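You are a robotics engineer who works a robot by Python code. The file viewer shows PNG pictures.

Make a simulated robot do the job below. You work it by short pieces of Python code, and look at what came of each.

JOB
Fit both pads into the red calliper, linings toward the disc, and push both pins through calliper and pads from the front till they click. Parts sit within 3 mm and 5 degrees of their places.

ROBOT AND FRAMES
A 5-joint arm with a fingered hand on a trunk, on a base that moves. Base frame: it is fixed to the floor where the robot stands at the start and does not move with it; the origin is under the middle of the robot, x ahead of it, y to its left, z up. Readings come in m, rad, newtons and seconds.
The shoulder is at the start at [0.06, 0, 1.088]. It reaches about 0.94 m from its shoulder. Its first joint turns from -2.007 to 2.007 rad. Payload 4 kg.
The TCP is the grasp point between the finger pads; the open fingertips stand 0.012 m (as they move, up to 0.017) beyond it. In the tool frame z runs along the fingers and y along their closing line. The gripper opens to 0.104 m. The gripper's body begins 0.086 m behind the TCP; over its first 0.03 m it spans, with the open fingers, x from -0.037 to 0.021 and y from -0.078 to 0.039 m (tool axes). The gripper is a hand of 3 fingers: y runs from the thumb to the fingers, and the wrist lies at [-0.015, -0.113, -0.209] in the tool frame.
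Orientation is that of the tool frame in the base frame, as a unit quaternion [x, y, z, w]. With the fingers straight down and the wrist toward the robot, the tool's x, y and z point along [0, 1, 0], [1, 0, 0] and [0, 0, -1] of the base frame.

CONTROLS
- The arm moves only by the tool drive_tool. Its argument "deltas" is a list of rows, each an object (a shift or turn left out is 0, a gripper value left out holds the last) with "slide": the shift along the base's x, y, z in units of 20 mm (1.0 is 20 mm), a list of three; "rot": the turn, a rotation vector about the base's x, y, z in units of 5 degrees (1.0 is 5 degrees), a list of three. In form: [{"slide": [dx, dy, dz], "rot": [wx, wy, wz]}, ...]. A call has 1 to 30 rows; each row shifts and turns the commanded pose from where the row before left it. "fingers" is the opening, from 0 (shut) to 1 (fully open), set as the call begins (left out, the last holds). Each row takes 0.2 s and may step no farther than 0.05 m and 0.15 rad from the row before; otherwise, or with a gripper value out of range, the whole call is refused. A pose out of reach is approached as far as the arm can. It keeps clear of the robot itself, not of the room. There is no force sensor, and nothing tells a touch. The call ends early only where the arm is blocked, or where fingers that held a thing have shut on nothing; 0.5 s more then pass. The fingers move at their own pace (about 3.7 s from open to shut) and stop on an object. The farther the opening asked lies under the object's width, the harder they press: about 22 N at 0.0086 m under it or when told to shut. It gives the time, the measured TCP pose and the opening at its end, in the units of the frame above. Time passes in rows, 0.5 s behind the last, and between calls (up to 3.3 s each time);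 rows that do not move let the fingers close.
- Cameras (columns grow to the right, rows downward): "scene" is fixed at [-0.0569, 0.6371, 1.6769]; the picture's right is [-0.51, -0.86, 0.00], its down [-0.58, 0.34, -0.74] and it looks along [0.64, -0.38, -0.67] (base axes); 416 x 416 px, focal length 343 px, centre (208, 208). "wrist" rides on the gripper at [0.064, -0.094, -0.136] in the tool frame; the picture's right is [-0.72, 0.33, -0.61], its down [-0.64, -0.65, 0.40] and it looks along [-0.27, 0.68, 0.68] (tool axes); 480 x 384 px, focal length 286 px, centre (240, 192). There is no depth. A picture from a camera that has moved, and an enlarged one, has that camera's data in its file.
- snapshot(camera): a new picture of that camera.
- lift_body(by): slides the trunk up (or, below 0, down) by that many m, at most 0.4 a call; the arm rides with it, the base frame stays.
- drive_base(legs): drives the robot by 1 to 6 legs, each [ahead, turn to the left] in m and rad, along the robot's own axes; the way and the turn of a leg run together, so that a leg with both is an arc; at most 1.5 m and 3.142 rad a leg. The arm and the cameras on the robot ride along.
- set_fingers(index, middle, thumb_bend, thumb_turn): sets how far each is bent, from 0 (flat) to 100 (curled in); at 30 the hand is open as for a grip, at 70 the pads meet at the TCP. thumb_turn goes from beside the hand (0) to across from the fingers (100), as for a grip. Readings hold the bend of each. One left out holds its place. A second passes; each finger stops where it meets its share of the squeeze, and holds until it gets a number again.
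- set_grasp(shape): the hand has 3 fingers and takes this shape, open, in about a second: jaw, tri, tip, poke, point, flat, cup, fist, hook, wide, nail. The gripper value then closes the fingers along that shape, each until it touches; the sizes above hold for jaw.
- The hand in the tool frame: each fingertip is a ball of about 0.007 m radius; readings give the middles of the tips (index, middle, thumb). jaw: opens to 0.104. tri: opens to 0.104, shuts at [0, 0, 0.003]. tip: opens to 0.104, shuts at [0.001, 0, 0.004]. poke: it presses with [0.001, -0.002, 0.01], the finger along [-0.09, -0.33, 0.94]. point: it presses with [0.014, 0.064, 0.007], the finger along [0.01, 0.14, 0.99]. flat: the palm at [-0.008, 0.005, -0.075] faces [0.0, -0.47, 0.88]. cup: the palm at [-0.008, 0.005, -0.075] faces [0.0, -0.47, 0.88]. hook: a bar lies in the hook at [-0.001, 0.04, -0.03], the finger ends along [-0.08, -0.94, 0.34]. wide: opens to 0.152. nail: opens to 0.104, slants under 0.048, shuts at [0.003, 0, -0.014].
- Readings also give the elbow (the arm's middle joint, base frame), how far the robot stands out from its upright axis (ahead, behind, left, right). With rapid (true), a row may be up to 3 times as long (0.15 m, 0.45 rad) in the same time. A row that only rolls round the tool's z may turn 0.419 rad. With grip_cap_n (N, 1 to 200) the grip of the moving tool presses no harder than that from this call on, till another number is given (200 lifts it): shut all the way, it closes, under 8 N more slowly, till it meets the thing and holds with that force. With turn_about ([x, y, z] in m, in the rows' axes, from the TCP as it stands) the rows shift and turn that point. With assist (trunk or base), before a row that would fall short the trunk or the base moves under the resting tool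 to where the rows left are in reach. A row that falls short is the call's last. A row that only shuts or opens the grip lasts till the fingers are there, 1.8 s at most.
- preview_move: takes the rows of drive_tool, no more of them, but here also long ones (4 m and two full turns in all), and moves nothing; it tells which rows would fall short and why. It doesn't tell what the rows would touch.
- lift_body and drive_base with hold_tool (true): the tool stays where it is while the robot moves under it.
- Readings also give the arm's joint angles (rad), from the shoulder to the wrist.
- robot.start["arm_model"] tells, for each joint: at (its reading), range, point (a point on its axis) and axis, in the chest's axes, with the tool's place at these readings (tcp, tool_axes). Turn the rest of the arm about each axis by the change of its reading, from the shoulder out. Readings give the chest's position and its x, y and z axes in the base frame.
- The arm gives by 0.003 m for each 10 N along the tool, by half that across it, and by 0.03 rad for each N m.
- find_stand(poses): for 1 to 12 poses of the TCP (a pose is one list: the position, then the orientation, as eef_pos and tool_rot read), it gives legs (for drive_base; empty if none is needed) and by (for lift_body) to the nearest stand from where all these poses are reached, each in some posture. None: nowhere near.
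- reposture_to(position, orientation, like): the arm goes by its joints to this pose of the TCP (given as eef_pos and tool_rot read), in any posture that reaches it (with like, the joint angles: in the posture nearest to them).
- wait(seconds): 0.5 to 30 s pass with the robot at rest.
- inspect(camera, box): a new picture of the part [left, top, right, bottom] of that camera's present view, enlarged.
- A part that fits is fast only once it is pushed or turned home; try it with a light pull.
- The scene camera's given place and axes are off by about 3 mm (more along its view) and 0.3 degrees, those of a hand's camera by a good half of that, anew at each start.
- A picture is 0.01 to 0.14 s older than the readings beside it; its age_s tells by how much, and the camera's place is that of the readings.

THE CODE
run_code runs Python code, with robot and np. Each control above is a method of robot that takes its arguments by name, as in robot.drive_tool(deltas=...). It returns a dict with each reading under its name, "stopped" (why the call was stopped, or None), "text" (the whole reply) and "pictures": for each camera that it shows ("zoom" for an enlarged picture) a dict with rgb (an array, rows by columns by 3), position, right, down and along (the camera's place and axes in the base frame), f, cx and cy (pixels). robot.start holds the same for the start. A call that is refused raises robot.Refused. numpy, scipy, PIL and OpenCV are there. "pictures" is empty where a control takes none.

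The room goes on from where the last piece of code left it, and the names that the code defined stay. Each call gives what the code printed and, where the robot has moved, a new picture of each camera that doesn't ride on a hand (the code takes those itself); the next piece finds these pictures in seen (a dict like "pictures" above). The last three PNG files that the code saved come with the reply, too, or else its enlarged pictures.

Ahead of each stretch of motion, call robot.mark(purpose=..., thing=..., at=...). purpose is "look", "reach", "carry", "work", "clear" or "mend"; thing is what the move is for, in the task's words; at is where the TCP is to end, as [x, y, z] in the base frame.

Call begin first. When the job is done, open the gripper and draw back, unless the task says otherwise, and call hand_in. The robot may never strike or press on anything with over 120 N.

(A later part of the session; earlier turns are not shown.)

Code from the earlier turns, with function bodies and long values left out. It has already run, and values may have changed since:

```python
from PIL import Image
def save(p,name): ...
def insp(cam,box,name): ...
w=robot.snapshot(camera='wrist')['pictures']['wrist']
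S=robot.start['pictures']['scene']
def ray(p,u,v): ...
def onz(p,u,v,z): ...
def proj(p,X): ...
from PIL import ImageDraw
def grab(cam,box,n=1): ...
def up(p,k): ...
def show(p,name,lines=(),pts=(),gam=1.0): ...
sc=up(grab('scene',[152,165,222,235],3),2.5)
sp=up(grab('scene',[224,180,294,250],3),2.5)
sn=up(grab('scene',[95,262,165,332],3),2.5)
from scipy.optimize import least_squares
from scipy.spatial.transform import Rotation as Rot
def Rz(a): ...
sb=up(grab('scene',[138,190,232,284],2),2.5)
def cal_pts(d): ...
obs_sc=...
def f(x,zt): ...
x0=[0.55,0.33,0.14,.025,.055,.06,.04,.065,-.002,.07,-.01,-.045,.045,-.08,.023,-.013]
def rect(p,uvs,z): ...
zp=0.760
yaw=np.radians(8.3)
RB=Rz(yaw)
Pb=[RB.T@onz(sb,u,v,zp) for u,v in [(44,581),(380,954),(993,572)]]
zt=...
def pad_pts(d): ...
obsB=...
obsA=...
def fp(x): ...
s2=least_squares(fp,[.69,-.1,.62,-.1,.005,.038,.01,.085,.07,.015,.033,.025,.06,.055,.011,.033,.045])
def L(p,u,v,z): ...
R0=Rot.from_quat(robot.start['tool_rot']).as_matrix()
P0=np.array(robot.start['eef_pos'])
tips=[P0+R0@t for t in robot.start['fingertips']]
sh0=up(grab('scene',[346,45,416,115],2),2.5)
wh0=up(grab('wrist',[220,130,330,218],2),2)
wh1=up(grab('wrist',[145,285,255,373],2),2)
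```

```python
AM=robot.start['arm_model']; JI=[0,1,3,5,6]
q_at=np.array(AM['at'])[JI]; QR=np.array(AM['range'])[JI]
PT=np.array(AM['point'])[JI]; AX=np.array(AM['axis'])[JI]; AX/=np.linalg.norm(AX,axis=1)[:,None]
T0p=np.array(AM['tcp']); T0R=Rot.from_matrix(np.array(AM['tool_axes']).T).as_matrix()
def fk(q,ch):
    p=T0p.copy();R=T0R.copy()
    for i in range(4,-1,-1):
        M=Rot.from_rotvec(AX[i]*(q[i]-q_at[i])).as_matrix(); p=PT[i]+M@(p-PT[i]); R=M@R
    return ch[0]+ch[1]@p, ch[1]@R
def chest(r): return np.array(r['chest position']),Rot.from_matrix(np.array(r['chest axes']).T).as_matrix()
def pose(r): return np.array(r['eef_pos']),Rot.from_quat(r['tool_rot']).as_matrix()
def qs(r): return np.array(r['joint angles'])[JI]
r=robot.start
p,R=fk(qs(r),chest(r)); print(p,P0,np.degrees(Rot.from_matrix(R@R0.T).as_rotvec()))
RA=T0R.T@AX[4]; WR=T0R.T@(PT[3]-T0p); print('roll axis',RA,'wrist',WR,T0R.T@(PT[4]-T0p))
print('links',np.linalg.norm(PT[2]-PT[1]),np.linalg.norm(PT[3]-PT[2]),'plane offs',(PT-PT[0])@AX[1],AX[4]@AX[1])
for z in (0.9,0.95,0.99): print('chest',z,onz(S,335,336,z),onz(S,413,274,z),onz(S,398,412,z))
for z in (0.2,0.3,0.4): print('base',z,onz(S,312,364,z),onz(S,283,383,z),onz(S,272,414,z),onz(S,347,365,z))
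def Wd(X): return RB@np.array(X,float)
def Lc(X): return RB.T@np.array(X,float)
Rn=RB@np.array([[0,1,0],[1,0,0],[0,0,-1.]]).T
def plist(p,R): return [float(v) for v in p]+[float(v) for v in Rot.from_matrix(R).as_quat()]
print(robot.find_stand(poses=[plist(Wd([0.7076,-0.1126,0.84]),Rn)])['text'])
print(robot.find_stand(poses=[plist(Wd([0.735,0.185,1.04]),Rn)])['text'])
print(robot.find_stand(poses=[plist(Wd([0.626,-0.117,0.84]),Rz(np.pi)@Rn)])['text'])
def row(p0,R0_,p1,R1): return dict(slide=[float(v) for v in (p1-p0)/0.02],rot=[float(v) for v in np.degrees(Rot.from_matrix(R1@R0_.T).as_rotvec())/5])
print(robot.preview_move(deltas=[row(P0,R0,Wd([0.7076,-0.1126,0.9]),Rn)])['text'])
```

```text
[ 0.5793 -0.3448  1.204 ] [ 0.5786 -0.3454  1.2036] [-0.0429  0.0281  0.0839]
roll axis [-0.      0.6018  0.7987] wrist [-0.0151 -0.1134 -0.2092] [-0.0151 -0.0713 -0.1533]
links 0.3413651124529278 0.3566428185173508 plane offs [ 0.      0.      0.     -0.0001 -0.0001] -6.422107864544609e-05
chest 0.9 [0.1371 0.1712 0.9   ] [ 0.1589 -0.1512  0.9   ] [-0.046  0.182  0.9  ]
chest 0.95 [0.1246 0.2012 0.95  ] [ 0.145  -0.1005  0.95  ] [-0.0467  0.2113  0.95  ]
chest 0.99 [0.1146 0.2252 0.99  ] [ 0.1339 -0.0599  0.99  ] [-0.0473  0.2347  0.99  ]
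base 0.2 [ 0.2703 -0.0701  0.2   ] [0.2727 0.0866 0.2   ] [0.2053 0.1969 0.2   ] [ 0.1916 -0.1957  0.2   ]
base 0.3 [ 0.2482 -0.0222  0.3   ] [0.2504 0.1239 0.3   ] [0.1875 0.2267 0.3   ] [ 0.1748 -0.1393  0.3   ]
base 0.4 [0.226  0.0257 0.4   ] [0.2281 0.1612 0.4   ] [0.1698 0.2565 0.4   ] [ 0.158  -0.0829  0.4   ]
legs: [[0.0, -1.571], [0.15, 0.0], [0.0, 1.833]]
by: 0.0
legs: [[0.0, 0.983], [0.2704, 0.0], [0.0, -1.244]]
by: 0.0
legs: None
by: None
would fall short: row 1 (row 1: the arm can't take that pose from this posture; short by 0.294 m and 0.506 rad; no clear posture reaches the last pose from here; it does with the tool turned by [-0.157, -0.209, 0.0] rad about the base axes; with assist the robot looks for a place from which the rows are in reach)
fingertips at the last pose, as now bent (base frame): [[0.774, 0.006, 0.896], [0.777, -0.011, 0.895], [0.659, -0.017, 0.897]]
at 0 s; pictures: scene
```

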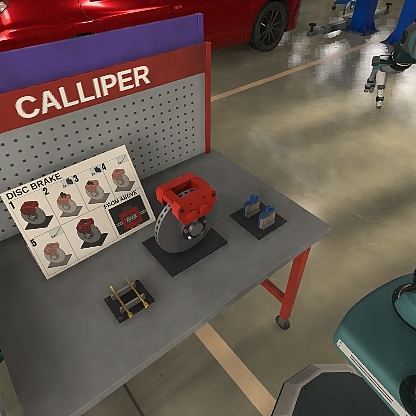

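```python
e1=np.cross(AX[1],[0,0,1.])
def ang(v): return np.arctan2(v@e1,v[2])
L1=np.linalg.norm(PT[2]-PT[1]);L2=np.linalg.norm(PT[3]-PT[2])
o1=ang(PT[2]-PT[1])-q_at[1]; o2=ang(PT[3]-PT[2])-q_at[1]-q_at[2]; o3=ang(AX[4])-q_at[1:4].sum(); print(o1,o2,o3)
def ik(p,R,sh,hd):
    w=p+R@WR; d=w-sh; az=np.arctan2(d[1],d[0]); e=np.array([np.cos(az),np.sin(az),0]); n=np.array([-e[1],e[0],0])
    ra=R@RA; oop=np.arcsin(ra@n); D=np.linalg.norm(d)
    c=np.clip((L1**2+D*D-L2**2)/(2*L1*D),-1,1); g=np.arctan2(d@e,d[2]); a1=g-np.arccos(c)
    el=sh+L1*(np.sin(a1)*e+np.cos(a1)*np.array([0,0,1.])); a2=np.arctan2((w-el)@e,(w-el)[2]); a3=np.arctan2(ra@e,ra[2])%(2*np.pi)
    q1=(hd-az+np.pi)%(2*np.pi)-np.pi; q2=a1-o1; q3=a2-o2-q2; q4=a3-o3-q2-q3
    q5=np.arctan2(np.cross(n,R[:,0])@ra,n@R[:,0])
    return np.array([q1,q2,q3,q4,q5]),oop,D
def shoulder(r): c=chest(r); return c[0]+c[1]@PT[1]
def heading(r): return r['robot x, y, heading'][2]
print(ik(P0,R0,shoulder(r),0),qs(r))
def Rl(ax,deg): return Rot.from_rotvec(RB@np.array(ax,float)*np.radians(deg)).as_matrix()
def stand_Y(p,R,Xs):
    w=Lc(p+R@WR); ra=Lc(R@RA); return w[1]+(Xs-w[0])*ra[1]/ra[0]
for a in (-8,-6,6,8):
    Rp=Rl([1,0,0],a)@Rz(np.pi)@Rn; pp=Wd([0.626,-0.117,0.84])
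    print('a',a,robot.find_stand(poses=[plist(pp,Rp),plist(pp+[0,0,.05],Rp)])['text'])
    for Xs in (0.08,0.11,0.14):
        for zs in (1.088,1.15,1.22):
            Ys=stand_Y(pp,Rp,Xs); print(' ',Xs,zs,round(Ys,3),ik(pp,Rp,Wd([Xs,Ys,zs]),yaw),ik(pp+[0,0,.04],Rp,Wd([Xs,Ys,zs]),yaw)[0][3])
    Rq=Rz(np.pi)@Rp; pq=Wd([0.686,0.185,1.04]); Ys=stand_Y(pq,Rq,.12); print(' place',Ys,ik(pq,Rq,Wd([.12,Ys,1.15]),yaw))
```

```text
0.10959301278546585 -0.10527589116894043 -7.383292303719813e-05
(array([ 0.6109,  0.3572,  1.2662,  0.8726, -0.0088]), np.float64(0.0009583622300383447), np.float64(0.6038246970285965)) [ 0.609  0.358  1.264  0.874 -0.009]
a -8 legs: [[0.0, -0.785], [0.2121, 0.0], [0.0, 0.785]]
by: 0.0
  0.08 1.088 -0.195 (array([-0.1826,  1.2444,  0.7638,  1.7919, -2.9122]), np.float64(3.5879798548270815e-17), np.float64(0.6718898557311268)) 1.844496573720775
  0.08 1.15 -0.195 (array([-0.1826,  1.3752,  0.6868,  1.7382, -2.9122]), np.float64(3.5879798548270815e-17), np.float64(0.678674952901045)) 1.7685466285427114
  0.08 1.22 -0.195 (array([-0.1826,  1.5933,  0.4557,  1.7512, -2.9122]), np.float64(3.5879798548270815e-17), np.float64(0.6929544139380205)) 1.728975427571887
  0.11 1.088 -0.189 (array([-0.1826,  1.1133,  1.0257,  1.6611, -2.9122]), np.float64(8.124222932641899e-18), np.float64(0.641448036094821)) 1.7184986011166625
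  0.11 1.15 -0.189 (array([-0.1826,  1.2362,  0.9725,  1.5916, -2.9122]), np.float64(8.124222932641899e-18), np.float64(0.6485516914408165)) 1.6335885200259963
  0.11 1.22 -0.189 (array([-0.1826,  1.4049,  0.8467,  1.5486, -2.9122]), np.float64(8.124222932641899e-18), np.float64(0.6634797845991193)) 1.5677506684430216
  0.14 1.088 -0.184 (array([-0.1826,  1.0146,  1.2243,  1.5612, -2.9122]), np.float64(8.124222932641899e-18), np.float64(0.6110127211459424)) 1.6223990468738412
  0.14 1.15 -0.184 (array([-0.1826,  1.138 ,  1.1792,  1.4829, -2.9122]), np.float64(8.124222932641899e-18), np.float64(0.6184660531209537)) 1.5309911914517813
  0.14 1.22 -0.184 (array([-0.1826,  1.2992,  1.0776,  1.4234, -2.9122]), np.float64(8.124222932641899e-18), np.float64(0.634102820498348)) 1.4532749876283535
 place 0.0573160693384344 (array([-0.1826,  0.4011,  1.8796,  0.2025,  0.2294]), np.float64(-3.1455882655033113e-17), np.float64(0.46999676099941035))
a -6 legs: [[0.0, -0.785], [0.2121, 0.0], [0.0, 1.047]]
by: 0.0
  0.08 1.088 -0.171 (array([-0.1378,  1.2173,  0.8136,  1.7637, -2.9687]), np.float64(-3.24222120218182e-17), np.float64(0.6669736992148187)) 1.8176158430668976
  0.08 1.15 -0.171 (array([-0.1378,  1.3446,  0.7446,  1.7054, -2.9687]), np.float64(-3.24222120218182e-17), np.float64(0.6736781171416805)) 1.739139770228912
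  0.08 1.22 -0.171 (array([-0.1378,  1.5421,  0.5554,  1.6971, -2.9687]), np.float64(-3.24222120218182e-17), np.float64(0.6879173460168406)) 1.6914916125485566
  0.11 1.088 -0.167 (array([-0.1378,  1.0944,  1.0593,  1.641 , -2.9687]), np.float64(-3.24222120218182e-17), np.float64(0.6367481572047886)) 1.6992588495596679
  0.11 1.15 -0.167 (array([-0.1378,  1.2166,  1.0087,  1.5693, -2.9687]), np.float64(-3.24222120218182e-17), np.float64(0.6437674314338637)) 1.6128030094206953
  0.11 1.22 -0.167 (array([-0.1378,  1.3826,  0.8898,  1.5222, -2.9687]), np.float64(-3.24222120218182e-17), np.float64(0.6586536079080174)) 1.5440893018009236
  0.14 1.088 -0.163 (array([-0.1378,  0.9993,  1.2506,  1.5447, -2.9687]), np.float64(2.3088939209439626e-17), np.float64(0.6065287442659469)) 1.6067059000897603
  0.14 1.15 -0.163 (array([-0.1378,  1.1226,  1.2071,  1.4649, -2.9687]), np.float64(2.3088939209439626e-17), np.float64(0.6138936452612022)) 1.5139727837147128
  0.14 1.22 -0.163 (array([-0.1378,  1.283 ,  1.1087,  1.4029, -2.9687]), np.float64(2.3088939209439626e-17), np.float64(0.6294866774820421)) 1.434283271261704
 place 0.08531279265949661 (array([-0.1378,  0.3907,  1.891 ,  0.2071,  0.1728]), np.float64(7.97025532694976e-18), np.float64(0.4670361470763543))
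a 6 legs: [[0.15, 0.0], [0.0, -0.262]]
by: 0.0
  0.08 1.088 -0.032 (array([0.1379, 1.2117, 0.8153, 1.7676, 2.9686]), np.float64(1.2869716739103032e-17), np.float64(0.6667991759065518)) 1.8224601012013806
  0.08 1.15 -0.032 (array([0.1379, 1.3374, 0.7497, 1.7076, 2.9686]), np.float64(1.2869716739103032e-17), np.float64(0.6732138439803153)) 1.7425193456610162
  0.08 1.22 -0.032 (array([0.1379, 1.531 , 0.5683, 1.6952, 2.9686]), np.float64(1.2869716739103032e-17), np.float64(0.6871402666434474)) 1.6924950831046297
  0.11 1.088 -0.036 (array([0.1379, 1.0888, 1.0605, 1.6453, 2.9686]), np.float64(1.2869716739103032e-17), np.float64(0.6365639591457947)) 1.7043078865311139
  0.11 1.15 -0.036 (array([0.1379, 1.2098, 1.0123, 1.5725, 2.9686]), np.float64(1.2869716739103032e-17), np.float64(0.6432801977524759)) 1.6167471230928967
  0.11 1.22 -0.036 (array([0.1379, 1.3743, 0.8968, 1.5234, 2.9686]), np.float64(1.2869716739103032e-17), np.float64(0.6578406183389258)) 1.5464997613741702
  0.14 1.088 -0.041 (array([0.1379, 0.9935, 1.2517, 1.5494, 2.9686]), np.float64(1.3737078477091436e-17), np.float64(0.60633397654125)) 1.6119939474433402
  0.14 1.15 -0.041 (array([0.1379, 1.1159, 1.2102, 1.4685, 2.9686]), np.float64(1.3737078477091436e-17), np.float64(0.6133813086860577)) 1.5182937582372138
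  0.14 1.22 -0.041 (array([0.1379, 1.2753, 1.1143, 1.405 , 2.9686]), np.float64(1.3737078477091436e-17), np.float64(0.6286346285096744)) 1.43730280252885
 place 0.2546417993637652 (array([ 0.1379,  0.3854,  1.8884,  0.2149, -0.173 ]), np.float64(4.351046312326927e-17), np.float64(0.4677106189826464))
a 8 legs: [[0.15, 0.0]]
by: 0.0
  0.08 1.088 -0.009 (array([0.1827, 1.2369, 0.7663, 1.797 , 2.9121]), np.float64(2.4451187897560307e-18), np.float64(0.6716535097005869)) 1.8508791209656852
  0.08 1.15 -0.009 (array([0.1827, 1.3652, 0.6943, 1.7407, 2.9121]), np.float64(2.4451187897560307e-18), np.float64(0.6780556710497679)) 1.7728152322206472
  0.08 1.22 -0.009 (array([0.1827, 1.5754, 0.4792, 1.7456, 2.9121]), np.float64(2.4451187897560307e-18), np.float64(0.6919216169145382)) 1.7295213848473454
  0.11 1.088 -0.015 (array([0.1827, 1.1058, 1.0276, 1.6668, 2.9121]), np.float64(2.3261800501477716e-17), np.float64(0.6411986424362196)) 1.7251542728849016
  0.11 1.15 -0.015 (array([0.1827, 1.2272, 0.9775, 1.5956, 2.9121]), np.float64(2.3261800501477716e-17), np.float64(0.6479018096993446)) 1.6387260048448542
  0.11 1.22 -0.015 (array([0.1827, 1.3937, 0.8566, 1.5499, 2.9121]), np.float64(2.3261800501477716e-17), np.float64(0.6623992647358267)) 1.570755207618196
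  0.14 1.088 -0.02 (array([0.1827, 1.007 , 1.2259, 1.5673, 2.9121]), np.float64(1.6322906597570488e-17), np.float64(0.6107490709949742)) 1.6293723678307948
  0.14 1.15 -0.02 (array([0.1827, 1.1291, 1.1834, 1.4876, 2.9121]), np.float64(1.6322906597570488e-17), np.float64(0.6177827155811814)) 1.5366553914543055
  0.14 1.22 -0.02 (array([0.1827, 1.2888, 1.0853, 1.426 , 2.9121]), np.float64(1.6322906597570488e-17), np.float64(0.6329703899723406)) 1.4571723925192743
 place 0.28276703464324365 (array([ 0.1827,  0.3941,  1.8761,  0.2129, -0.2295]), np.float64(6.69935670289759e-17), np.float64(0.47088089495255203))
at 0 s; pictures: scene
```

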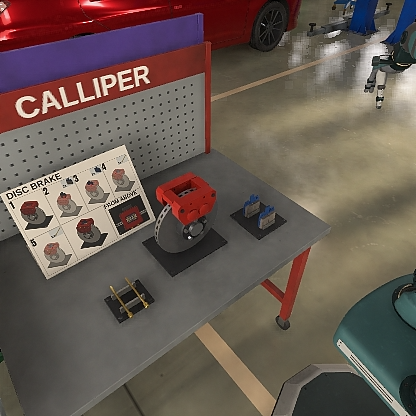

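```python
Z=np.array([0,0,1.])
def Rof(az,a3,q5):
    e=np.array([np.cos(az),np.sin(az),0]); n=np.array([-e[1],e[0],0]); ra=np.sin(a3)*e+np.cos(a3)*Z
    x=Rot.from_rotvec(ra*q5).apply(n)
    xt=np.array([1,0,0.]); xt=xt-RA*(xt@RA); xt/=np.linalg.norm(xt)
    return np.stack([x,ra,np.cross(x,ra)],1)@np.stack([xt,RA,np.cross(xt,RA)],1).T
def orient(p,a3,q5,sh):
    az=np.arctan2(*(p-sh)[[1,0]])
    for _ in range(25):
        R=Rof(az,a3,q5); d=p+R@WR-sh; az=np.arctan2(d[1],d[0])
    return Rof(az,a3,q5)
def feas(p,R,sh):
    q,_,_=ik(p,R,sh,0); x0=[q[1:4].sum()+o3,q[4]]
    s=least_squares(lambda x:Rot.from_matrix(orient(p,x[0],x[1],sh)@R.T).as_rotvec(),x0)
    return orient(p,*s.x,sh),s.x,s.fun
last=robot.start; LOG=[]
def upd(r,quiet=False):
    global last; last=r; LOG.append({k:v for k,v in r.items() if k!='pictures'})
    if not quiet:
        p,R=pose(r)
        print('t',r['time'],'stopped',r['stopped'],'TCP loc',Lc(p),'open',r['opening'],'q',qs(r),'sh',Lc(shoulder(r)),'hd',round(np.degrees(heading(r)-yaw),2))
    return r
def sample(fn,vmax=0.04,wmax=0.135,ramp=3,N=120):
    ss=np.linspace(0,1,N+1); PS=[fn(s) for s in ss]
    c=[0]
    for s,(a,b) in zip(ss,zip(PS,PS[1:])):
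        v=vmax(s) if callable(vmax) else vmax
        c.append(c[-1]+max(np.linalg.norm(b[0]-a[0])/v,Rot.from_matrix(b[1]@a[1].T).magnitude()/wmax,1e-9))
    n=1
    while True:
        w=np.array([min(1,(i+1)/ramp,(n-i)/ramp) for i in range(n)])
        if w.sum()>=c[-1]: break
        n+=1
    return [fn(s) for s in np.interp(np.r_[0,np.cumsum(w)]/w.sum()*c[-1],c,ss)]
def rows_of(PS): return [row(*a,*b) for a,b in zip(PS,PS[1:])]
def bez(C,s):
    C=[np.array(c,float) for c in C]
    while len(C)>1: C=[a+(b-a)*s for a,b in zip(C,C[1:])]
    return C[0]
def plan(p1,R1,ctrl=(),win=(0,1),start=None,**kw):
    p0,R0_=start if start is not None else pose(last); sh=shoulder(last)
    Rf0,x0,_=feas(p0,R0_,sh); Rf1,x1,e=feas(p1,R1,sh)
    def fn(s):
        p=bez([p0,*ctrl,p1],s); u=np.clip((s-win[0])/(win[1]-win[0]),0,1)
        if win!=(0,1): u=u*u*(3-2*u)
        return p,orient(p,*(x0+(x1-x0)*u),sh)
    PS=sample(fn,**kw)
    Q=np.array([ik(p,R,sh,heading(last))[0] for p,R in PS]); D=max(ik(p,R,sh,0)[2] for p,R in PS)
    print('plan rows',len(PS)-1,'orientation miss deg(local)',np.degrees(Lc(e)),'joint margin',np.minimum(Q-QR[:,0],QR[:,1]-Q).min(0),'Dmax',round(D,3))
    return PS
def run(PS,**kw):
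    rows=rows_of(PS)
    for i in range(0,len(rows),30):
        r=upd(robot.drive_tool(deltas=rows[i:i+30],**kw))
        if r['stopped']: print(r['text']); break
    p,R=pose(last); print('  err mm(local)',Lc(p-PS[-1][0])*1000,'deg',np.degrees(Lc(Rot.from_matrix(R@PS[-1][1].T).as_rotvec())))
    return r
CAMp=R0.T@(w['position']-P0); CAMR=R0.T@np.stack([w['right'],w['down'],w['along']],1); print(CAMp,CAMR)
def wcam(p,R):
    M=R@CAMR; return dict(position=p+R@CAMp,right=M[:,0],down=M[:,1],along=M[:,2],f=286.1,cx=240,cy=192)
pv=Wd([0.62,-0.19,1.0]); Rv=Rof(yaw,np.pi,0)
print(proj(wcam(pv,Rv),np.array([Wd([.7076,-.115,.84]),Wd([.7076,-.154,.76]),Wd([.626,-.115,.84]),Wd([.626,-.154,.76])])))
PS=plan(pv,Rv); print(robot.preview_move(deltas=rows_of(PS))['text'])
```

```text
[ 0.0651 -0.0942 -0.1336] [[-0.7185 -0.6411 -0.2694]
 [ 0.3255 -0.6524  0.6844]
 [-0.6146  0.4042  0.6774]]
[[194.3817 109.0441]
 [207.3174 140.634 ]
 [144.5802 164.348 ]
 [168.8989 184.6258]]
plan rows 11 orientation miss deg(local) [-0.  0.  0.] joint margin [1.3463 0.6714 0.9673 0.6976 2.6842] Dmax 0.645
every row is in reach
fingertips at the last pose, as now bent (base frame): [[0.685, -0.086, 0.962], [0.687, -0.103, 0.961], [0.594, -0.105, 1.033]]
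at 0 s; pictures: scene
```

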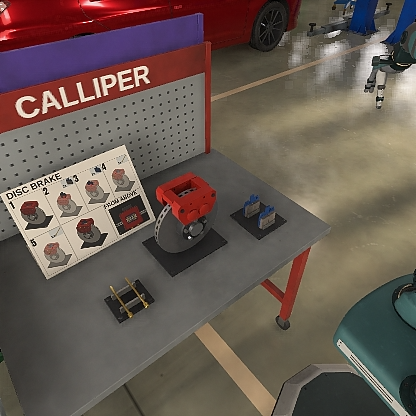

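```python
def mark(pu,th,p): robot.mark(purpose=pu,thing=th,at=[round(float(v),4) for v in p])
mark('reach','rear pad',Wd([0.7076,-0.1126,0.84]))
r=run(PS,fingers=0.3); print(r['text'])
def snap(cam,name=None,k=2):
    p=robot.snapshot(camera=cam)['pictures'][cam]; p=up(p,k)
    if name: show(p,name,gam=0.8)
    return p
w1=snap('wrist','a.png')
```

```text
t 2.7 stopped None TCP loc [ 0.6195 -0.1893  0.9978] open 0.0301 q [ 0.173  0.826  1.007  1.307 -0.318] sh [ 0.0586 -0.0091  1.0893] hd -8.41
  err mm(local) [-0.5391  0.6941 -2.2   ] deg [-0.003  -0.1269 -0.0923]
time: 2.7
eef_pos: [0.6403, -0.0979, 0.9978]
tool_rot: [0.621, 0.717, -0.239, -0.207]
opening: 0.0301
shape: jaw
bend: [58.0, 58.0, 58.0, 100.0]
fingertips: [[0.0065, 0.023, 0.0035], [-0.0115, 0.0227, 0.0041], [0.0003, -0.0224, 0.0023]]
joint angles: [0.173, 0.826, 0.0, 1.007, 0.0, 1.307, -0.318]
elbow: [0.3302, -0.0455, 1.2895]
joints allow a turn about the tool's z of: [0.0, 0.0]
trunk travel left (down, up): [-0.601, 0.389]
robot x, y, heading: [0.0008, 0.0013, -0.002]
stands out: [0.729, 0.286, 0.326, 0.326]
chest position: [-0.0007, -0.0005, 1.0892]
chest axes: [[1.0, 0.0, 0.0003], [0.0, 1.0, 0.0001], [-0.0003, -0.0001, 1.0]]
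at 3 s; pictures: scene, a.png
```

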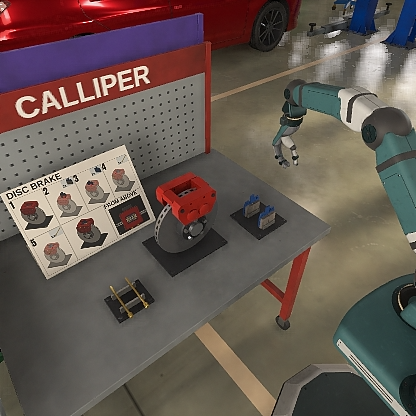

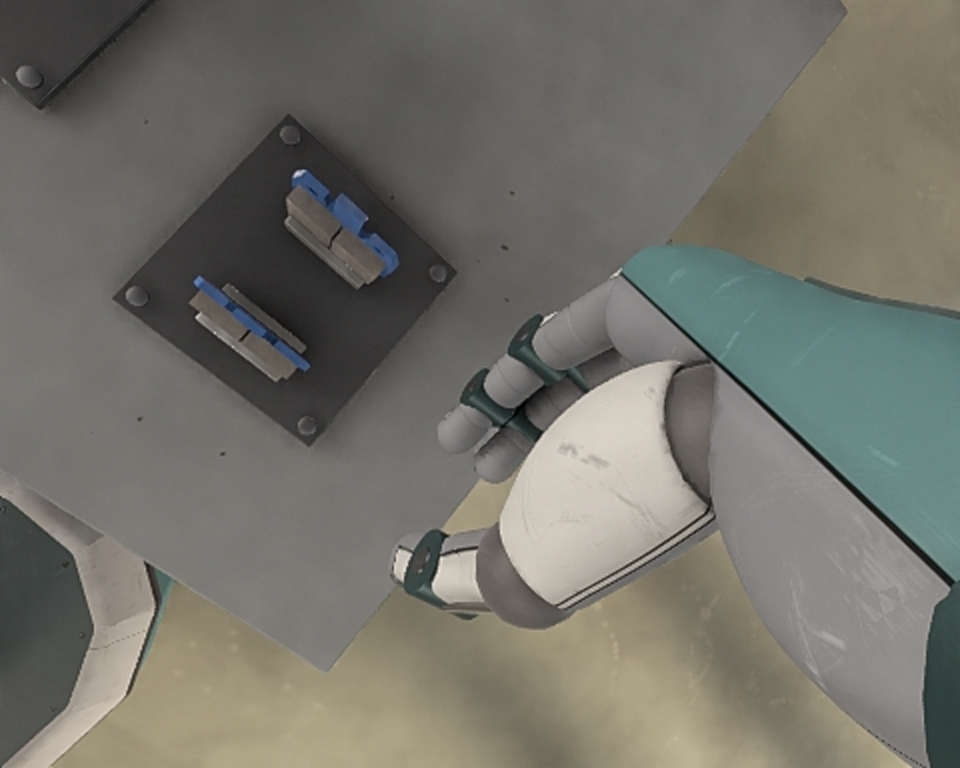

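```python
from scipy.spatial import ConvexHull
from scipy.ndimage import map_coordinates, gaussian_filter
def boxfor(cam,pts,pad=8,minw=None):
    c=wcam(*pose(last)) if cam=='wrist' else S; W,H=(480,384) if cam=='wrist' else (416,416)
    uv=proj(c,np.array(pts)); lo=uv.min(0)-pad; hi=uv.max(0)+pad; lo=np.maximum(lo,0); hi=np.minimum(hi,[W,H]); m=(lo+hi)/2
    bw=max(hi[0]-lo[0],(hi[1]-lo[1])*W/H,minw or W/6); bw=min(W,int(np.ceil(bw/10)*10)); bh=bw*H//W
    l=int(np.clip(round(m[0]-bw/2),0,W-bw)); t=int(np.clip(round(m[1]-bh/2),0,H-bh)); return [l,t,l+bw,t+bh]
def look(cam,pts,pad=8,minw=None,k=2,n=2):
    p=up(grab(cam,boxfor(cam,pts,pad,minw),n),k); p['cam']=cam; p['tool']=pose(last); p['id']=len(LOG); p['tips']=np.array(last['fingertips']); return p
def prx(poly,x0,x1): return np.array([[[x,y,z] for y,z in poly] for x in (x0,x1)])
def prz(poly,z0,z1): return np.array([[[x,y,z] for x,y in poly] for z in (z0,z1)])
def box3(x0,x1,y0,y1,z0,z1): return prx([(y0,z0),(y1,z0),(y1,z1),(y0,z1)],x0,x1)
def edges(parts):
    E=[]
    for P in parts:
        Q=np.roll(P,-1,1); E+=[np.stack([P[0],Q[0]],1),np.stack([P[1],Q[1]],1),np.stack([P[0],P[1]],1)]
    return np.concatenate(E)
def xf(parts,o,R): return [P@R.T+o for P in parts]
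PD=dict(t=.0048,w=.0385,tw=.0092,th=.0822,eh=.064,e0=.0125,e1=.0162,e2=.0328,sh=.0474,lt=.0106,lw=.0336,lw2=.0365,lc=.003,lh=.0433,hy=.0243,hz=.0559,hr=.0038,lb=.002)
def pad_parts(d):
    P=[box3(0,d['t'],-d['w'],d['w'],0,d['sh']),box3(0,d['t'],-d['tw'],d['tw'],d['sh']-.001,d['th'])]
    for s in (1,-1): P.append(prx([(s*d['e0'],d['sh']),(s*d['w'],d['sh']),(s*d['e2'],d['eh']),(s*d['e1'],d['eh'])],0,d['t']))
    a,b,c,l=d['lw'],d['lw2'],d['lc'],d['lt']
    P.append(prz([(0,b),(-l+c,b),(-l,a),(-l,-a),(-l+c,-b),(0,-b)],d['lb'],d['lh']))
    return P
def visible(X,o,parts,eps=1.5e-4):
    vis=np.ones(len(X),bool); D=o-X
    for P in parts:
        H=ConvexHull(P.reshape(-1,3)).equations; a=X@H[:,:3].T+H[:,3]+eps; b=D@H[:,:3].T
        with np.errstate(all='ignore'): t=-a/b
        lo=np.where(b<0,t,-np.inf).max(1); hi=np.where(b>0,t,np.inf).min(1)
        vis&=~((np.maximum(lo,0)<np.minimum(hi,1)))
    return vis
def samples(p,E,parts,step=7):
    uv=proj(p,E); Ln=np.linalg.norm(uv[:,1]-uv[:,0],axis=1); I=[];T=[]
    front=((E-p['position'])@p['along']>0.02).all(1)
    for i,l in enumerate(Ln):
        n=min(400,max(1,int(l/step)))
        if l>1 and front[i]: I+=[i]*n; T+=list((np.arange(n)+.5)/n)
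    I=np.array(I);T=np.array(T); X=E[I,0]+(E[I,1]-E[I,0])*T[:,None]; u=proj(p,X); H,W=p['rgb'].shape[:2]
    ok=(u[:,0]>8)&(u[:,1]>8)&(u[:,0]<W-8)&(u[:,1]<H-8)&visible(X,p['position'],parts)
    d=(uv[I,1]-uv[I,0])/Ln[I,None]
    return I[ok],T[ok],u[ok],np.stack([-d[ok,1],d[ok,0]],1)
def overlay(p,E,parts,name,gam=0.75,pts=(),hits=None):
    I,T,u,n=samples(p,E,parts,5)
    a=(np.clip(p['rgb'],0,255)/255)**gam*255; im=Image.fromarray(a.astype(np.uint8)); d=ImageDraw.Draw(im)
    for x,y in u: d.point((int(x),int(y)),fill=(0,255,0))
    if hits is not None:
        for x,y in hits: d.point((int(x),int(y)),fill=(255,255,0))
    for X in pts:
        x,y=proj(p,X); d.line([(x-5,y),(x+5,y)],fill=(0,255,255)); d.line([(x,y-5),(x,y+5)],fill=(0,255,255))
    im.save(name)
oA=Wd([.7053,-.1151,.76]); oB=Wd([.6238,-.115,.76])
pA=xf(pad_parts(PD),oA,RB); pB=xf(pad_parts(PD),oB,RB)
v1A=look('wrist',edges(pA).reshape(-1,3),10); v1B=look('wrist',edges(pB).reshape(-1,3),10)
v1P=look('wrist',[Wd([x,y,.76]) for x in (.58,.74) for y in (-.04,-.19)],10)
def tipsW(r=None): r=r or last; p,R=pose(r); return p+np.array(r['fingertips'])@R.T
v1T=look('wrist',tipsW(),18); s1T=look('scene',tipsW(),10)
overlay(v1A,edges(pA),pA,'a.png');overlay(v1B,edges(pB),pB,'b.png');overlay(sp,edges(pA+pB),pA+pB,'c.png')
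```

```text
at 3 s; pictures: a.png, b.png, c.png
```

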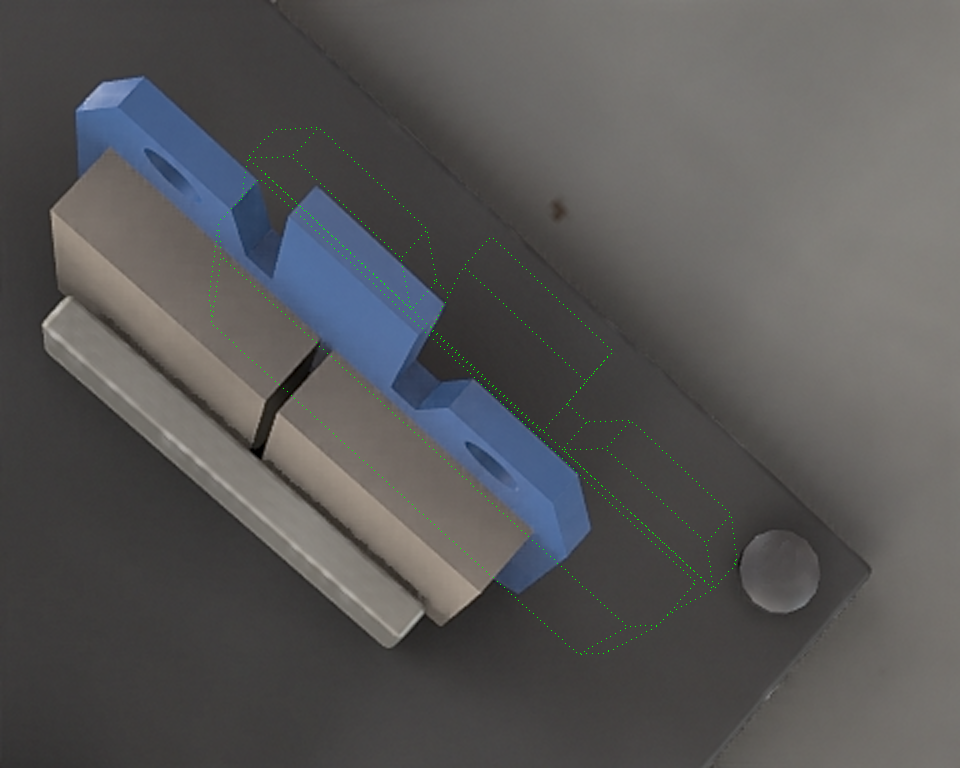

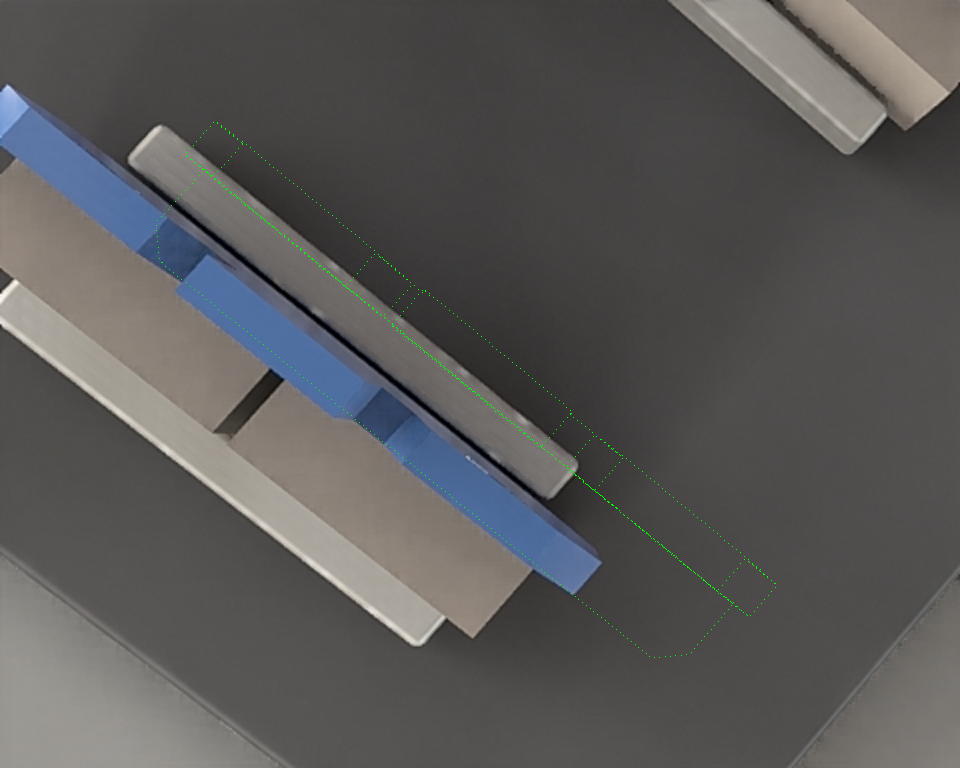

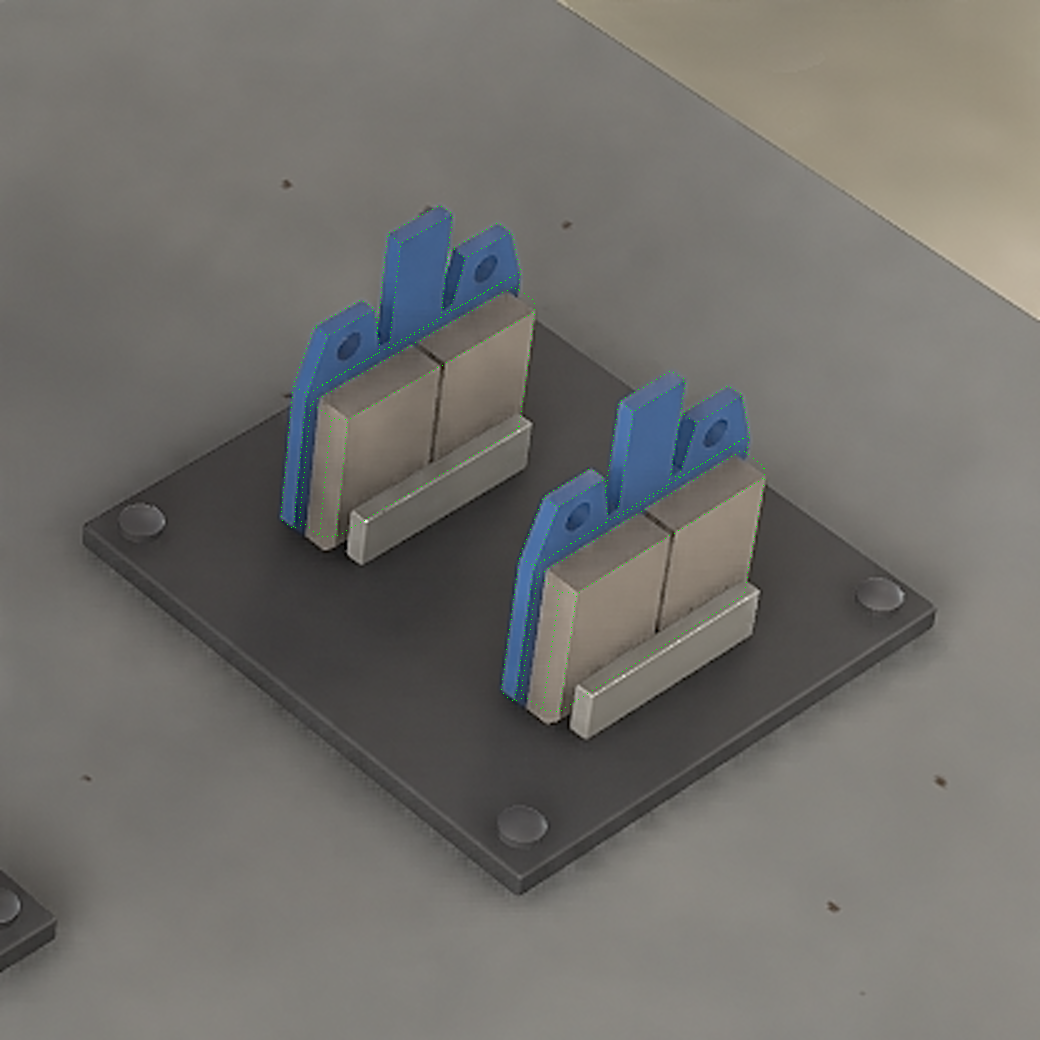

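```python
v1B=look('wrist',edges(pB).reshape(-1,3)+Wd([-.008,.016,0]),10)
for p,nm in ((v1T,'a.png'),(s1T,'b.png')): show(p,nm,pts=tipsW(),gam=.8); print(proj(p,tipsW()),p['f'])
show(v1P,'c.png',gam=.7)
```

```text
[[457.0862 142.7117]
 [592.6849 266.8581]
 [318.409  609.1222]] 2112.4
[[359.0703 428.0504]
 [401.847  407.6262]
 [483.0937 395.505 ]] 4080.0
at 3 s; pictures: a.png, b.png, c.png
```

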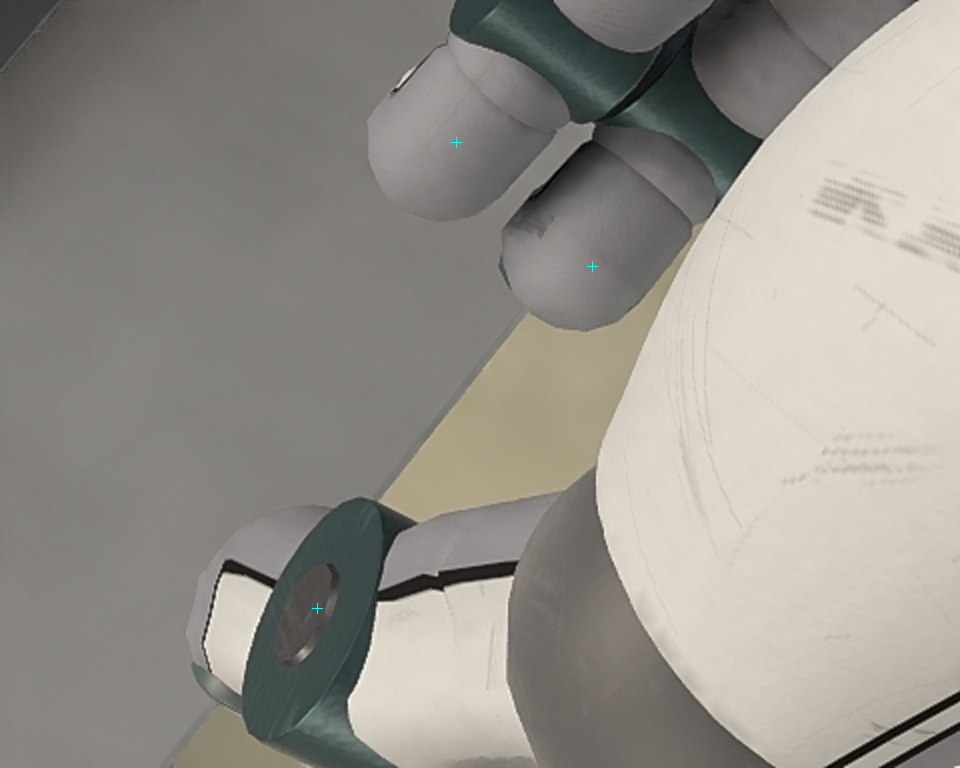

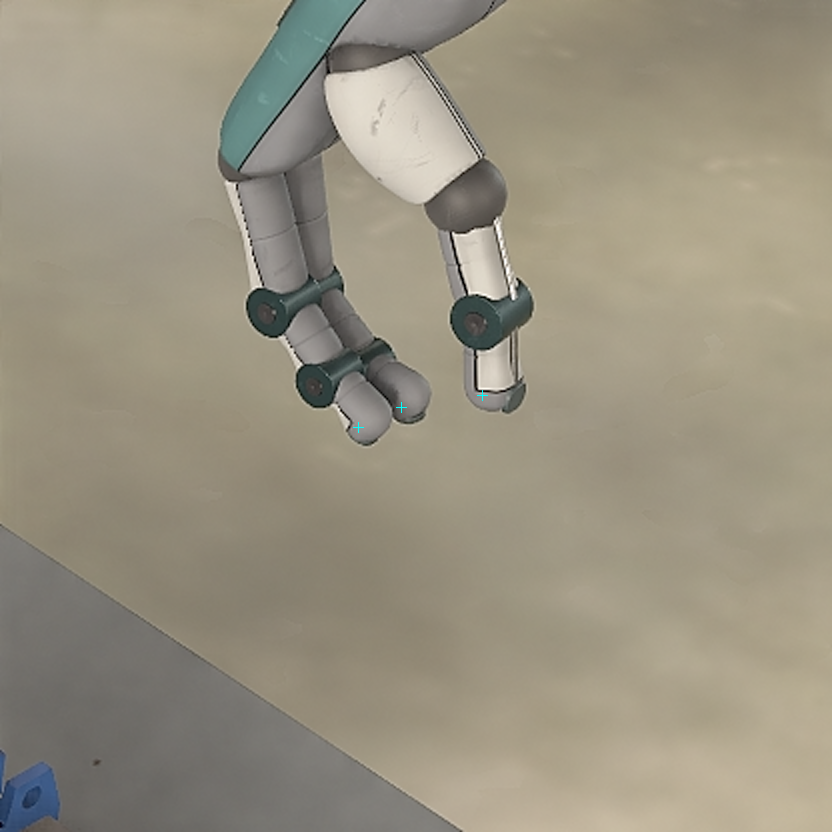

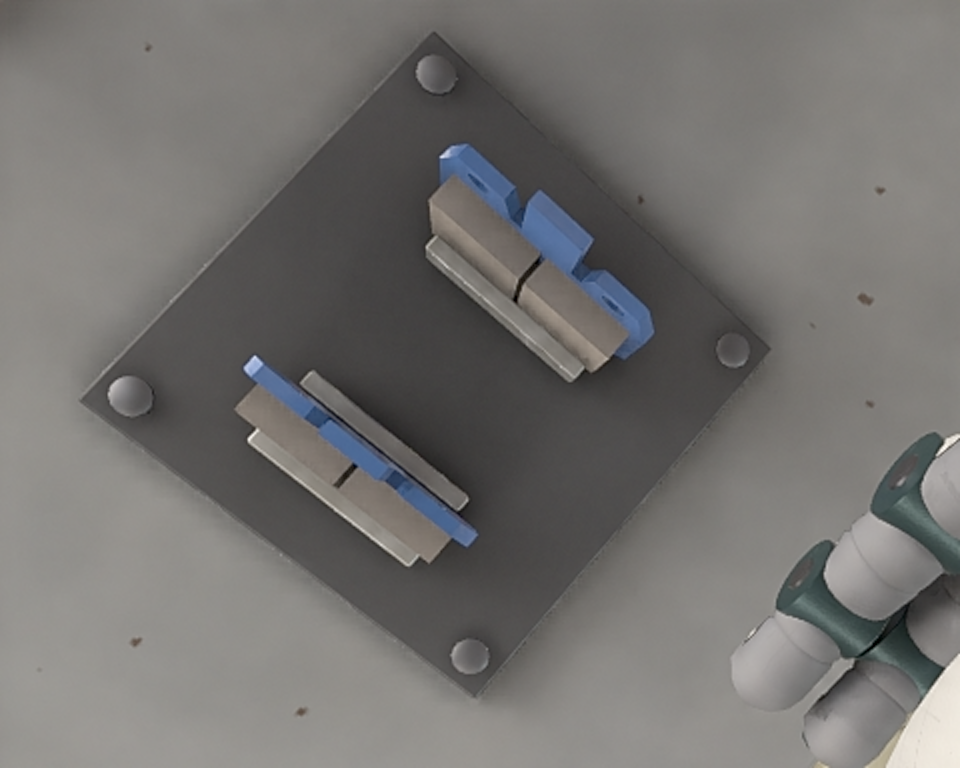

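```python
V={};PRI={}
def par(n,v,s): V[n]=np.array(v,float); PRI[n]=(np.array(v,float),np.broadcast_to(np.array(s,float),np.shape(v)).copy())
dg=np.radians(1)
par('dS',np.zeros(6),[.004]*3+[.25*dg]*3); par('dW',np.zeros(6),[.0018]*3+[.15*dg]*3)
PK=['t','w','tw','th','eh','e0','e1','e2','sh','lt','lw','lw2','lh','lh2','hy','hz','hr','lb']
PD.update(lw2=.0358,lh2=.0435)
par('pd',[PD[k]*.98 for k in PK],.003)
def pad_parts(v):
    d=dict(zip(PK,v['pd']))
    P=[box3(0,d['t'],-d['w'],d['w'],0,d['sh']),box3(0,d['t'],-d['tw'],d['tw'],d['sh'],d['th'])]
    for s in (1,-1): P.append(prx([(s*d['e0'],d['sh']),(s*d['w'],d['sh']),(s*d['e2'],d['eh']),(s*d['e1'],d['eh'])],0,d['t']))
    a,b,l=d['lw'],d['lw2'],d['lt']
    P.append(np.array([[[0,b,d['lb']],[0,b,d['lh2']],[0,-b,d['lh2']],[0,-b,d['lb']]],[[-l,a,d['lb']],[-l,a,d['lh']],[-l,-a,d['lh']],[-l,-a,d['lb']]]]))
    E=edges(P); keep=np.ones(len(E),bool)
    keep[[2,6,12,16,24,28,36,40,48+3,48+7,48+8,48+11]]=False
    return P,np.concatenate([E[keep]]+[circ(x,s*d['hy'],d['hz'],d['hr']) for x in (0,d['t']) for s in (1,-1)])
def circ(x,y,z,r,n=16):
    a=np.linspace(0,2*np.pi,n+1); C=np.stack([x+0*a,y+r*1.013*np.cos(a),z+r*1.013*np.sin(a)],1); return np.stack([C[:-1],C[1:]],1)
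def frame(x): return RB@x[:3],RB@Rot.from_rotvec(x[3:6]).as_matrix()
def place(PE,o,R): return xf(PE[0],o,R),PE[1]@R.T+o
Cc=Lc(S['position'])
def rescale(X,k): return Cc+(np.array(X)-Cc)*k
k0=0.98
par('A',[*rescale([.7053,-.1151,.76],k0),0,0,0],[.05]*3+[.1*dg,.3*dg,3*dg]); par('B',[*rescale([.6238,-.115,.76],k0),0,0,0],[.05]*3+[.1*dg,.3*dg,3*dg])
par('ST',[*rescale([.66,-.111,.76],k0),0,0,0],[.05]*3+[.01*dg,.01*dg,3*dg]); par('sd',[.0785,.0735],.01)
def stand_parts(v):
    a,b=v['sd']; P=[prz([(-a,-b),(a,-b),(a,b),(-a,b)],-.006,0)]; return P,edges(P)[4:8]
OBJ={'A':lambda v:place(pad_parts(v),*frame(v['A'])),'B':lambda v:place(pad_parts(v),*frame(v['B'])),'ST':lambda v:place(stand_parts(v),*frame(v['ST']))}
def toolc(p,v):
    tp,tR=p['tool']; n=v.get('n%d'%p['id'],np.zeros(6)); return tp+n[:3],Rot.from_rotvec(n[3:]).as_matrix()@tR
def camc(p,v=None):
    v=v or V; M=np.stack([p['right'],p['down'],p['along']],1); o=np.array(p['position'])
    if p.get('cam','scene')=='scene': o=o+v['dS'][:3]; M=Rot.from_rotvec(v['dS'][3:]).as_matrix()@M
    else:
        tp,tR=p['tool']; tp2,tR2=toolc(p,v); o=tp2+tR2@(tR.T@(o-tp)+v['dW'][:3]); M=tR2@Rot.from_rotvec(v['dW'][3:]).as_matrix()@tR.T@M
    q=dict(p); q.update(position=o,right=M[:,0],down=M[:,1],along=M[:,2]); return q
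def reg(p):
    if 'id' in p and 'n%d'%p['id'] not in V: par('n%d'%p['id'],np.zeros(6),[.0004]*3+[.08*dg]*3)
def match(p,names,k,occ=(),thr=2.0):
    c=camc(p); out=[]; allp=sum([OBJ[n](V)[0] for n in list(names)+list(occ)],[])
    if 'sm' not in p: p['sm']=gaussian_filter(np.sqrt(np.clip(p['rgb'],0,255)/255)*255,(1.2,1.2,0))
    for nm in names:
        P,E=OBJ[nm](V); I,T,u,n=samples(c,E,allp,8)
        if not len(I): continue
        ds=np.arange(-k-1,k+1.01,.5); XY=u[:,None]+n[:,None]*ds[None,:,None]-.5; tt=np.stack([n[:,1],-n[:,0]],1)[:,None]
        pr=np.stack([np.mean([map_coordinates(p['sm'][...,ch],[(XY+j*tt)[...,1],(XY+j*tt)[...,0]],order=1,mode='nearest') for j in (-2,0,2)],0) for ch in range(3)],-1)
        g=np.linalg.norm(pr[:,2:]-pr[:,:-2],axis=-1); dd=ds[1:-1]; pk=np.zeros_like(g,bool); pk[:,1:-1]=(g[:,1:-1]>=g[:,2:])&(g[:,1:-1]>=g[:,:-2])
        sc_=np.where(pk,g*np.exp(-.5*(dd/(.8*k))**2),0); j=sc_.argmax(1); ar=np.arange(len(j)); ok=(sc_[ar,j]>0)&(g[ar,j]>thr); j=np.clip(j,1,len(dd)-2)
        a,b,c_=g[ar,j-1],g[ar,j],g[ar,j+1]; off=dd[j]+.5*np.clip(.5*(a-c_)/(a-2*b+c_-1e-9),-1,1); m=u+n*off[:,None]
        if 'mask' in p: ok&=p['mask'][u[:,1].astype(int),u[:,0].astype(int)]
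        if ok.sum(): out.append((p,nm,I[ok],T[ok],m[ok],n[ok]))
    return out
PTS=[]  # (view, fn(v)->world point, uv, sigma px)
def solve(free,M,pts,verbose=True):
    sz=[V[n].size for n in free]; cut=np.cumsum(sz)[:-1]
    mu=np.concatenate([PRI[n][0] for n in free]); sg=np.concatenate([PRI[n][1] for n in free])
    def unpack(x): v=dict(V); v.update(zip(free,np.split(x,cut))); return v
    def res(x):
        v=unpack(x); C={};O={}; r=[];r2=[]
        for p,nm,I,T,m,n in M:
            if id(p) not in C: C[id(p)]=camc(p,v)
            if nm not in O: O[nm]=OBJ[nm](v)[1]
            E=O[nm]; r.append(((proj(C[id(p)],E[I,0]+(E[I,1]-E[I,0])*T[:,None])-m)*n).sum(1))
        for p,fn,uv,s in pts:
            if id(p) not in C: C[id(p)]=camc(p,v)
            r2.append((proj(C[id(p)],fn(v))-uv)/s)
        return np.concatenate(r+r2+[(x-mu)/sg])
    ne=sum(len(m[2]) for m in M); x=np.concatenate([V[n] for n in free])
    for it in range(3):
        r=res(x); J=np.stack([(res(x+1e-6*e)-r)/1e-6 for e in np.eye(len(x))],1); dx=np.zeros(len(x))
        for _ in range(8):
            rr=r+J@dx; wt=np.ones(len(r))
            if ne: s=max(1.0,1.5*np.median(np.abs(rr[:ne]))); wt[:ne]=1/(1+(rr[:ne]/s)**2)/(3*s)**2
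            H=J.T@(J*wt[:,None]); dx=-np.linalg.solve(H,J.T@(wt*r))
        x=x+dx
        if np.abs(dx).max()<3e-4: break
    V.update(unpack(x)); r=res(x); global SD; SD=dict(zip(free,np.split(np.sqrt(np.diag(np.linalg.inv(H))),cut)))
    if verbose: print('n',ne,'med px',np.median(np.abs(r[:ne])) if ne else 0,'pts',np.round(r[ne:ne+2*len(pts)],1))
def rep(*names):
    for n in names:
        k=np.array([1000]*3+[1/dg]*3) if V[n].size==6 else 1000
        print(n,np.round(V[n]*k,2),'+-',np.round(SD[n]*k,2) if n in SD else '')
def ov(p,names,fn,occ=(),**kw):
    PE=[OBJ[n](V) for n in names]; overlay(camc(p),np.concatenate([e for _,e in PE]),sum([a for a,_ in PE],[])+sum([OBJ[n](V)[0] for n in occ],[]),fn,**kw)
for p in (sh0,wh0,wh1): p.update(tool=(P0,R0),id=0,tips=np.array(robot.start['fingertips']),cam='scene' if p is sh0 else 'wrist')
reg(sh0);reg(v1A)
def tipobs(p,i,uv,s):
    def fn(v): tp,tR=toolc(p,v); return tp+tR@p['tips'][i]
    return (p,fn,np.array(uv,float),s)
TIPS=[tipobs(v1T,0,(442,143),10),tipobs(v1T,1,(577,254),10),tipobs(v1T,2,(305,622),15),tipobs(s1T,0,(367,422),4),tipobs(s1T,1,(408,400),4),tipobs(s1T,2,(490,388),5),tipobs(sh0,0,(297,680),5),tipobs(sh0,1,(372,685),5),tipobs(sh0,2,(484,915),6)]
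def opt(nm,X): 
    def fn(v): o,R=frame(v[nm]); return o+R@np.array(X(v),float)
    return fn
def pdv(v): return dict(zip(PK,v['pd']))
pts=[]
for p,nm,uv in ((sp,'A',(401,243)),(sp,'B',(633,412)),(v1A,'A',(289,214)),(v1P,'B',(319,435))): pts.append((p,opt(nm,lambda v:[0,pdv(v)['tw'],pdv(v)['th']]),np.array(uv),2))
for p,s,uv in ((sp,(1,1),(84,526)),(sp,(-1,1),(520,877)),(sp,(-1,-1),(936,609)),(v1P,(1,1),(433,31)),(v1P,(-1,1),(78,400)),(v1P,(-1,-1),(476,698)),(v1P,(1,-1),(771,348))): pts.append((p,opt('ST',lambda v,s=s:[*(v['sd']*s),0]),np.array(uv),2))
solve(['dS','dW','A','B','ST','sd','n0','n1'],[],pts+TIPS); rep('dS','dW','A','B','ST','sd')
STP=pts[4:]
VIEWS=[(sp,['A','B']),(v1A,['A']),(v1B,['B']),(v1P,['A','B'])]
for k in (8,5,3):
    M=sum([match(p,n,k) for p,n in VIEWS],[]); solve(['dS','dW','A','B','ST','sd','pd','n0','n1'],M,STP+TIPS)
rep('dS','dW','A','B','ST','sd','pd','n1'); print(PK)
ov(v1A,['A'],'a.png');ov(v1B,['B'],'b.png');ov(sp,['A','B','ST'],'c.png')
```

```text
n 0 med px 0 pts [-0.1 -0.1  0.3  0.1 -0.   0.1  0.  -0.3  0.2  0.2  0.4  0.4 -0.9 -0.5 -0.1 -0.6  0.4 -0.1 -0.7  0.5  0.6  0.6  0.1 -0.3  0.2  1.  -0.1 -1.1 -0.5
 -0.3 -0.1  0.1 -0.2  0.   0.6  0.   0.4 -0.1 -0.1 -0. ]
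dS [-2.39  1.92 -0.07  0.06 -0.03  0.04] +- [2.93 2.81 3.05 0.13 0.14 0.13]
dW [-0.79  0.12 -0.95 -0.02  0.02  0.11] +- [0.81 0.94 1.07 0.13 0.14 0.14]
A [ 694.17 -100.12  774.22   -0.      0.     -0.  ] +- [1.1  0.92 1.61 0.1  0.3  3.  ]
B [ 614.39 -100.81  773.09    0.      0.     -0.  ] +- [1.06 0.97 1.52 0.1  0.3  3.  ]
ST [654.27 -99.95 767.3    0.     0.     0.15] +- [0.98 1.04 1.75 0.01 0.01 0.17]
sd [79.46 74.31] +- [0.35 0.34]
n 1938 med px 0.2837066053959781 pts [-0.1 -0.1  0.4  0.6 -0.3 -0.5 -0.2 -0.4  0.6 -0.2 -0.7  0.   0.2  0.5 -0.1 -0.6 -0.1  0.6 -0.2 -1.5 -0.2 -0.6  0.2 -0.2  0.  -0.2  0.8 -0.   0.6
 -0.1  0.  -0. ]
n 1942 med px 0.2485361643454577 pts [-0.1 -0.1  0.5  0.6 -0.3 -0.5 -0.2 -0.4  0.6 -0.3 -0.7  0.   0.2  0.5 -0.1 -0.5 -0.1  0.6 -0.2 -1.5 -0.2 -0.6  0.2 -0.2 -0.  -0.2  0.8  0.   0.6
 -0.1  0.  -0. ]
n 1920 med px 0.23357966430620317 pts [-0.1 -0.1  0.5  0.6 -0.3 -0.5 -0.2 -0.4  0.6 -0.3 -0.7  0.   0.2  0.5 -0.1 -0.5 -0.2  0.6 -0.2 -1.5 -0.2 -0.6  0.2 -0.2 -0.  -0.2  0.8  0.   0.6
 -0.1  0.  -0. ]
dS [-2.61  2.95 -0.34  0.02 -0.01  0.05] +- [2.61 2.52 2.76 0.11 0.12 0.11]
dW [-0.38 -0.8  -1.79 -0.06 -0.05  0.19] +- [0.7  0.75 0.75 0.11 0.1  0.11]
A [ 694.37 -100.26  772.99    0.04    0.06    0.12] +- [0.87 0.81 1.59 0.08 0.14 0.13]
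B [ 614.32 -100.46  772.93    0.03   -0.06    0.15] +- [0.79 0.81 1.53 0.08 0.12 0.12]
ST [ 654.48 -100.26  766.44    0.      0.      0.14] +- [0.89 0.88 1.57 0.01 0.01 0.17]
sd [79.67 74.57] +- [0.33 0.32]
pd [ 4.64 38.11  9.07 80.66 62.65 12.89 15.99 32.07 44.97 10.52 33.17 33.16 42.71 42.55 24.08 54.69  4.06  1.96] +- [0.03 0.12 0.05 0.6  0.56 0.1  0.08 0.11 0.64 0.05 0.11 0.13 0.53 0.53 0.14 0.55 0.1  3.  ]
n1 [-0.12 -0.17  0.08 -0.03 -0.02 -0.03] +- [0.39 0.39 0.39 0.07 0.07 0.08]
['t', 'w', 'tw', 'th', 'eh', 'e0', 'e1', 'e2', 'sh', 'lt', 'lw', 'lw2', 'lh', 'lh2', 'hy', 'hz', 'hr', 'lb']
at 3 s; pictures: a.png, b.png, c.png
```

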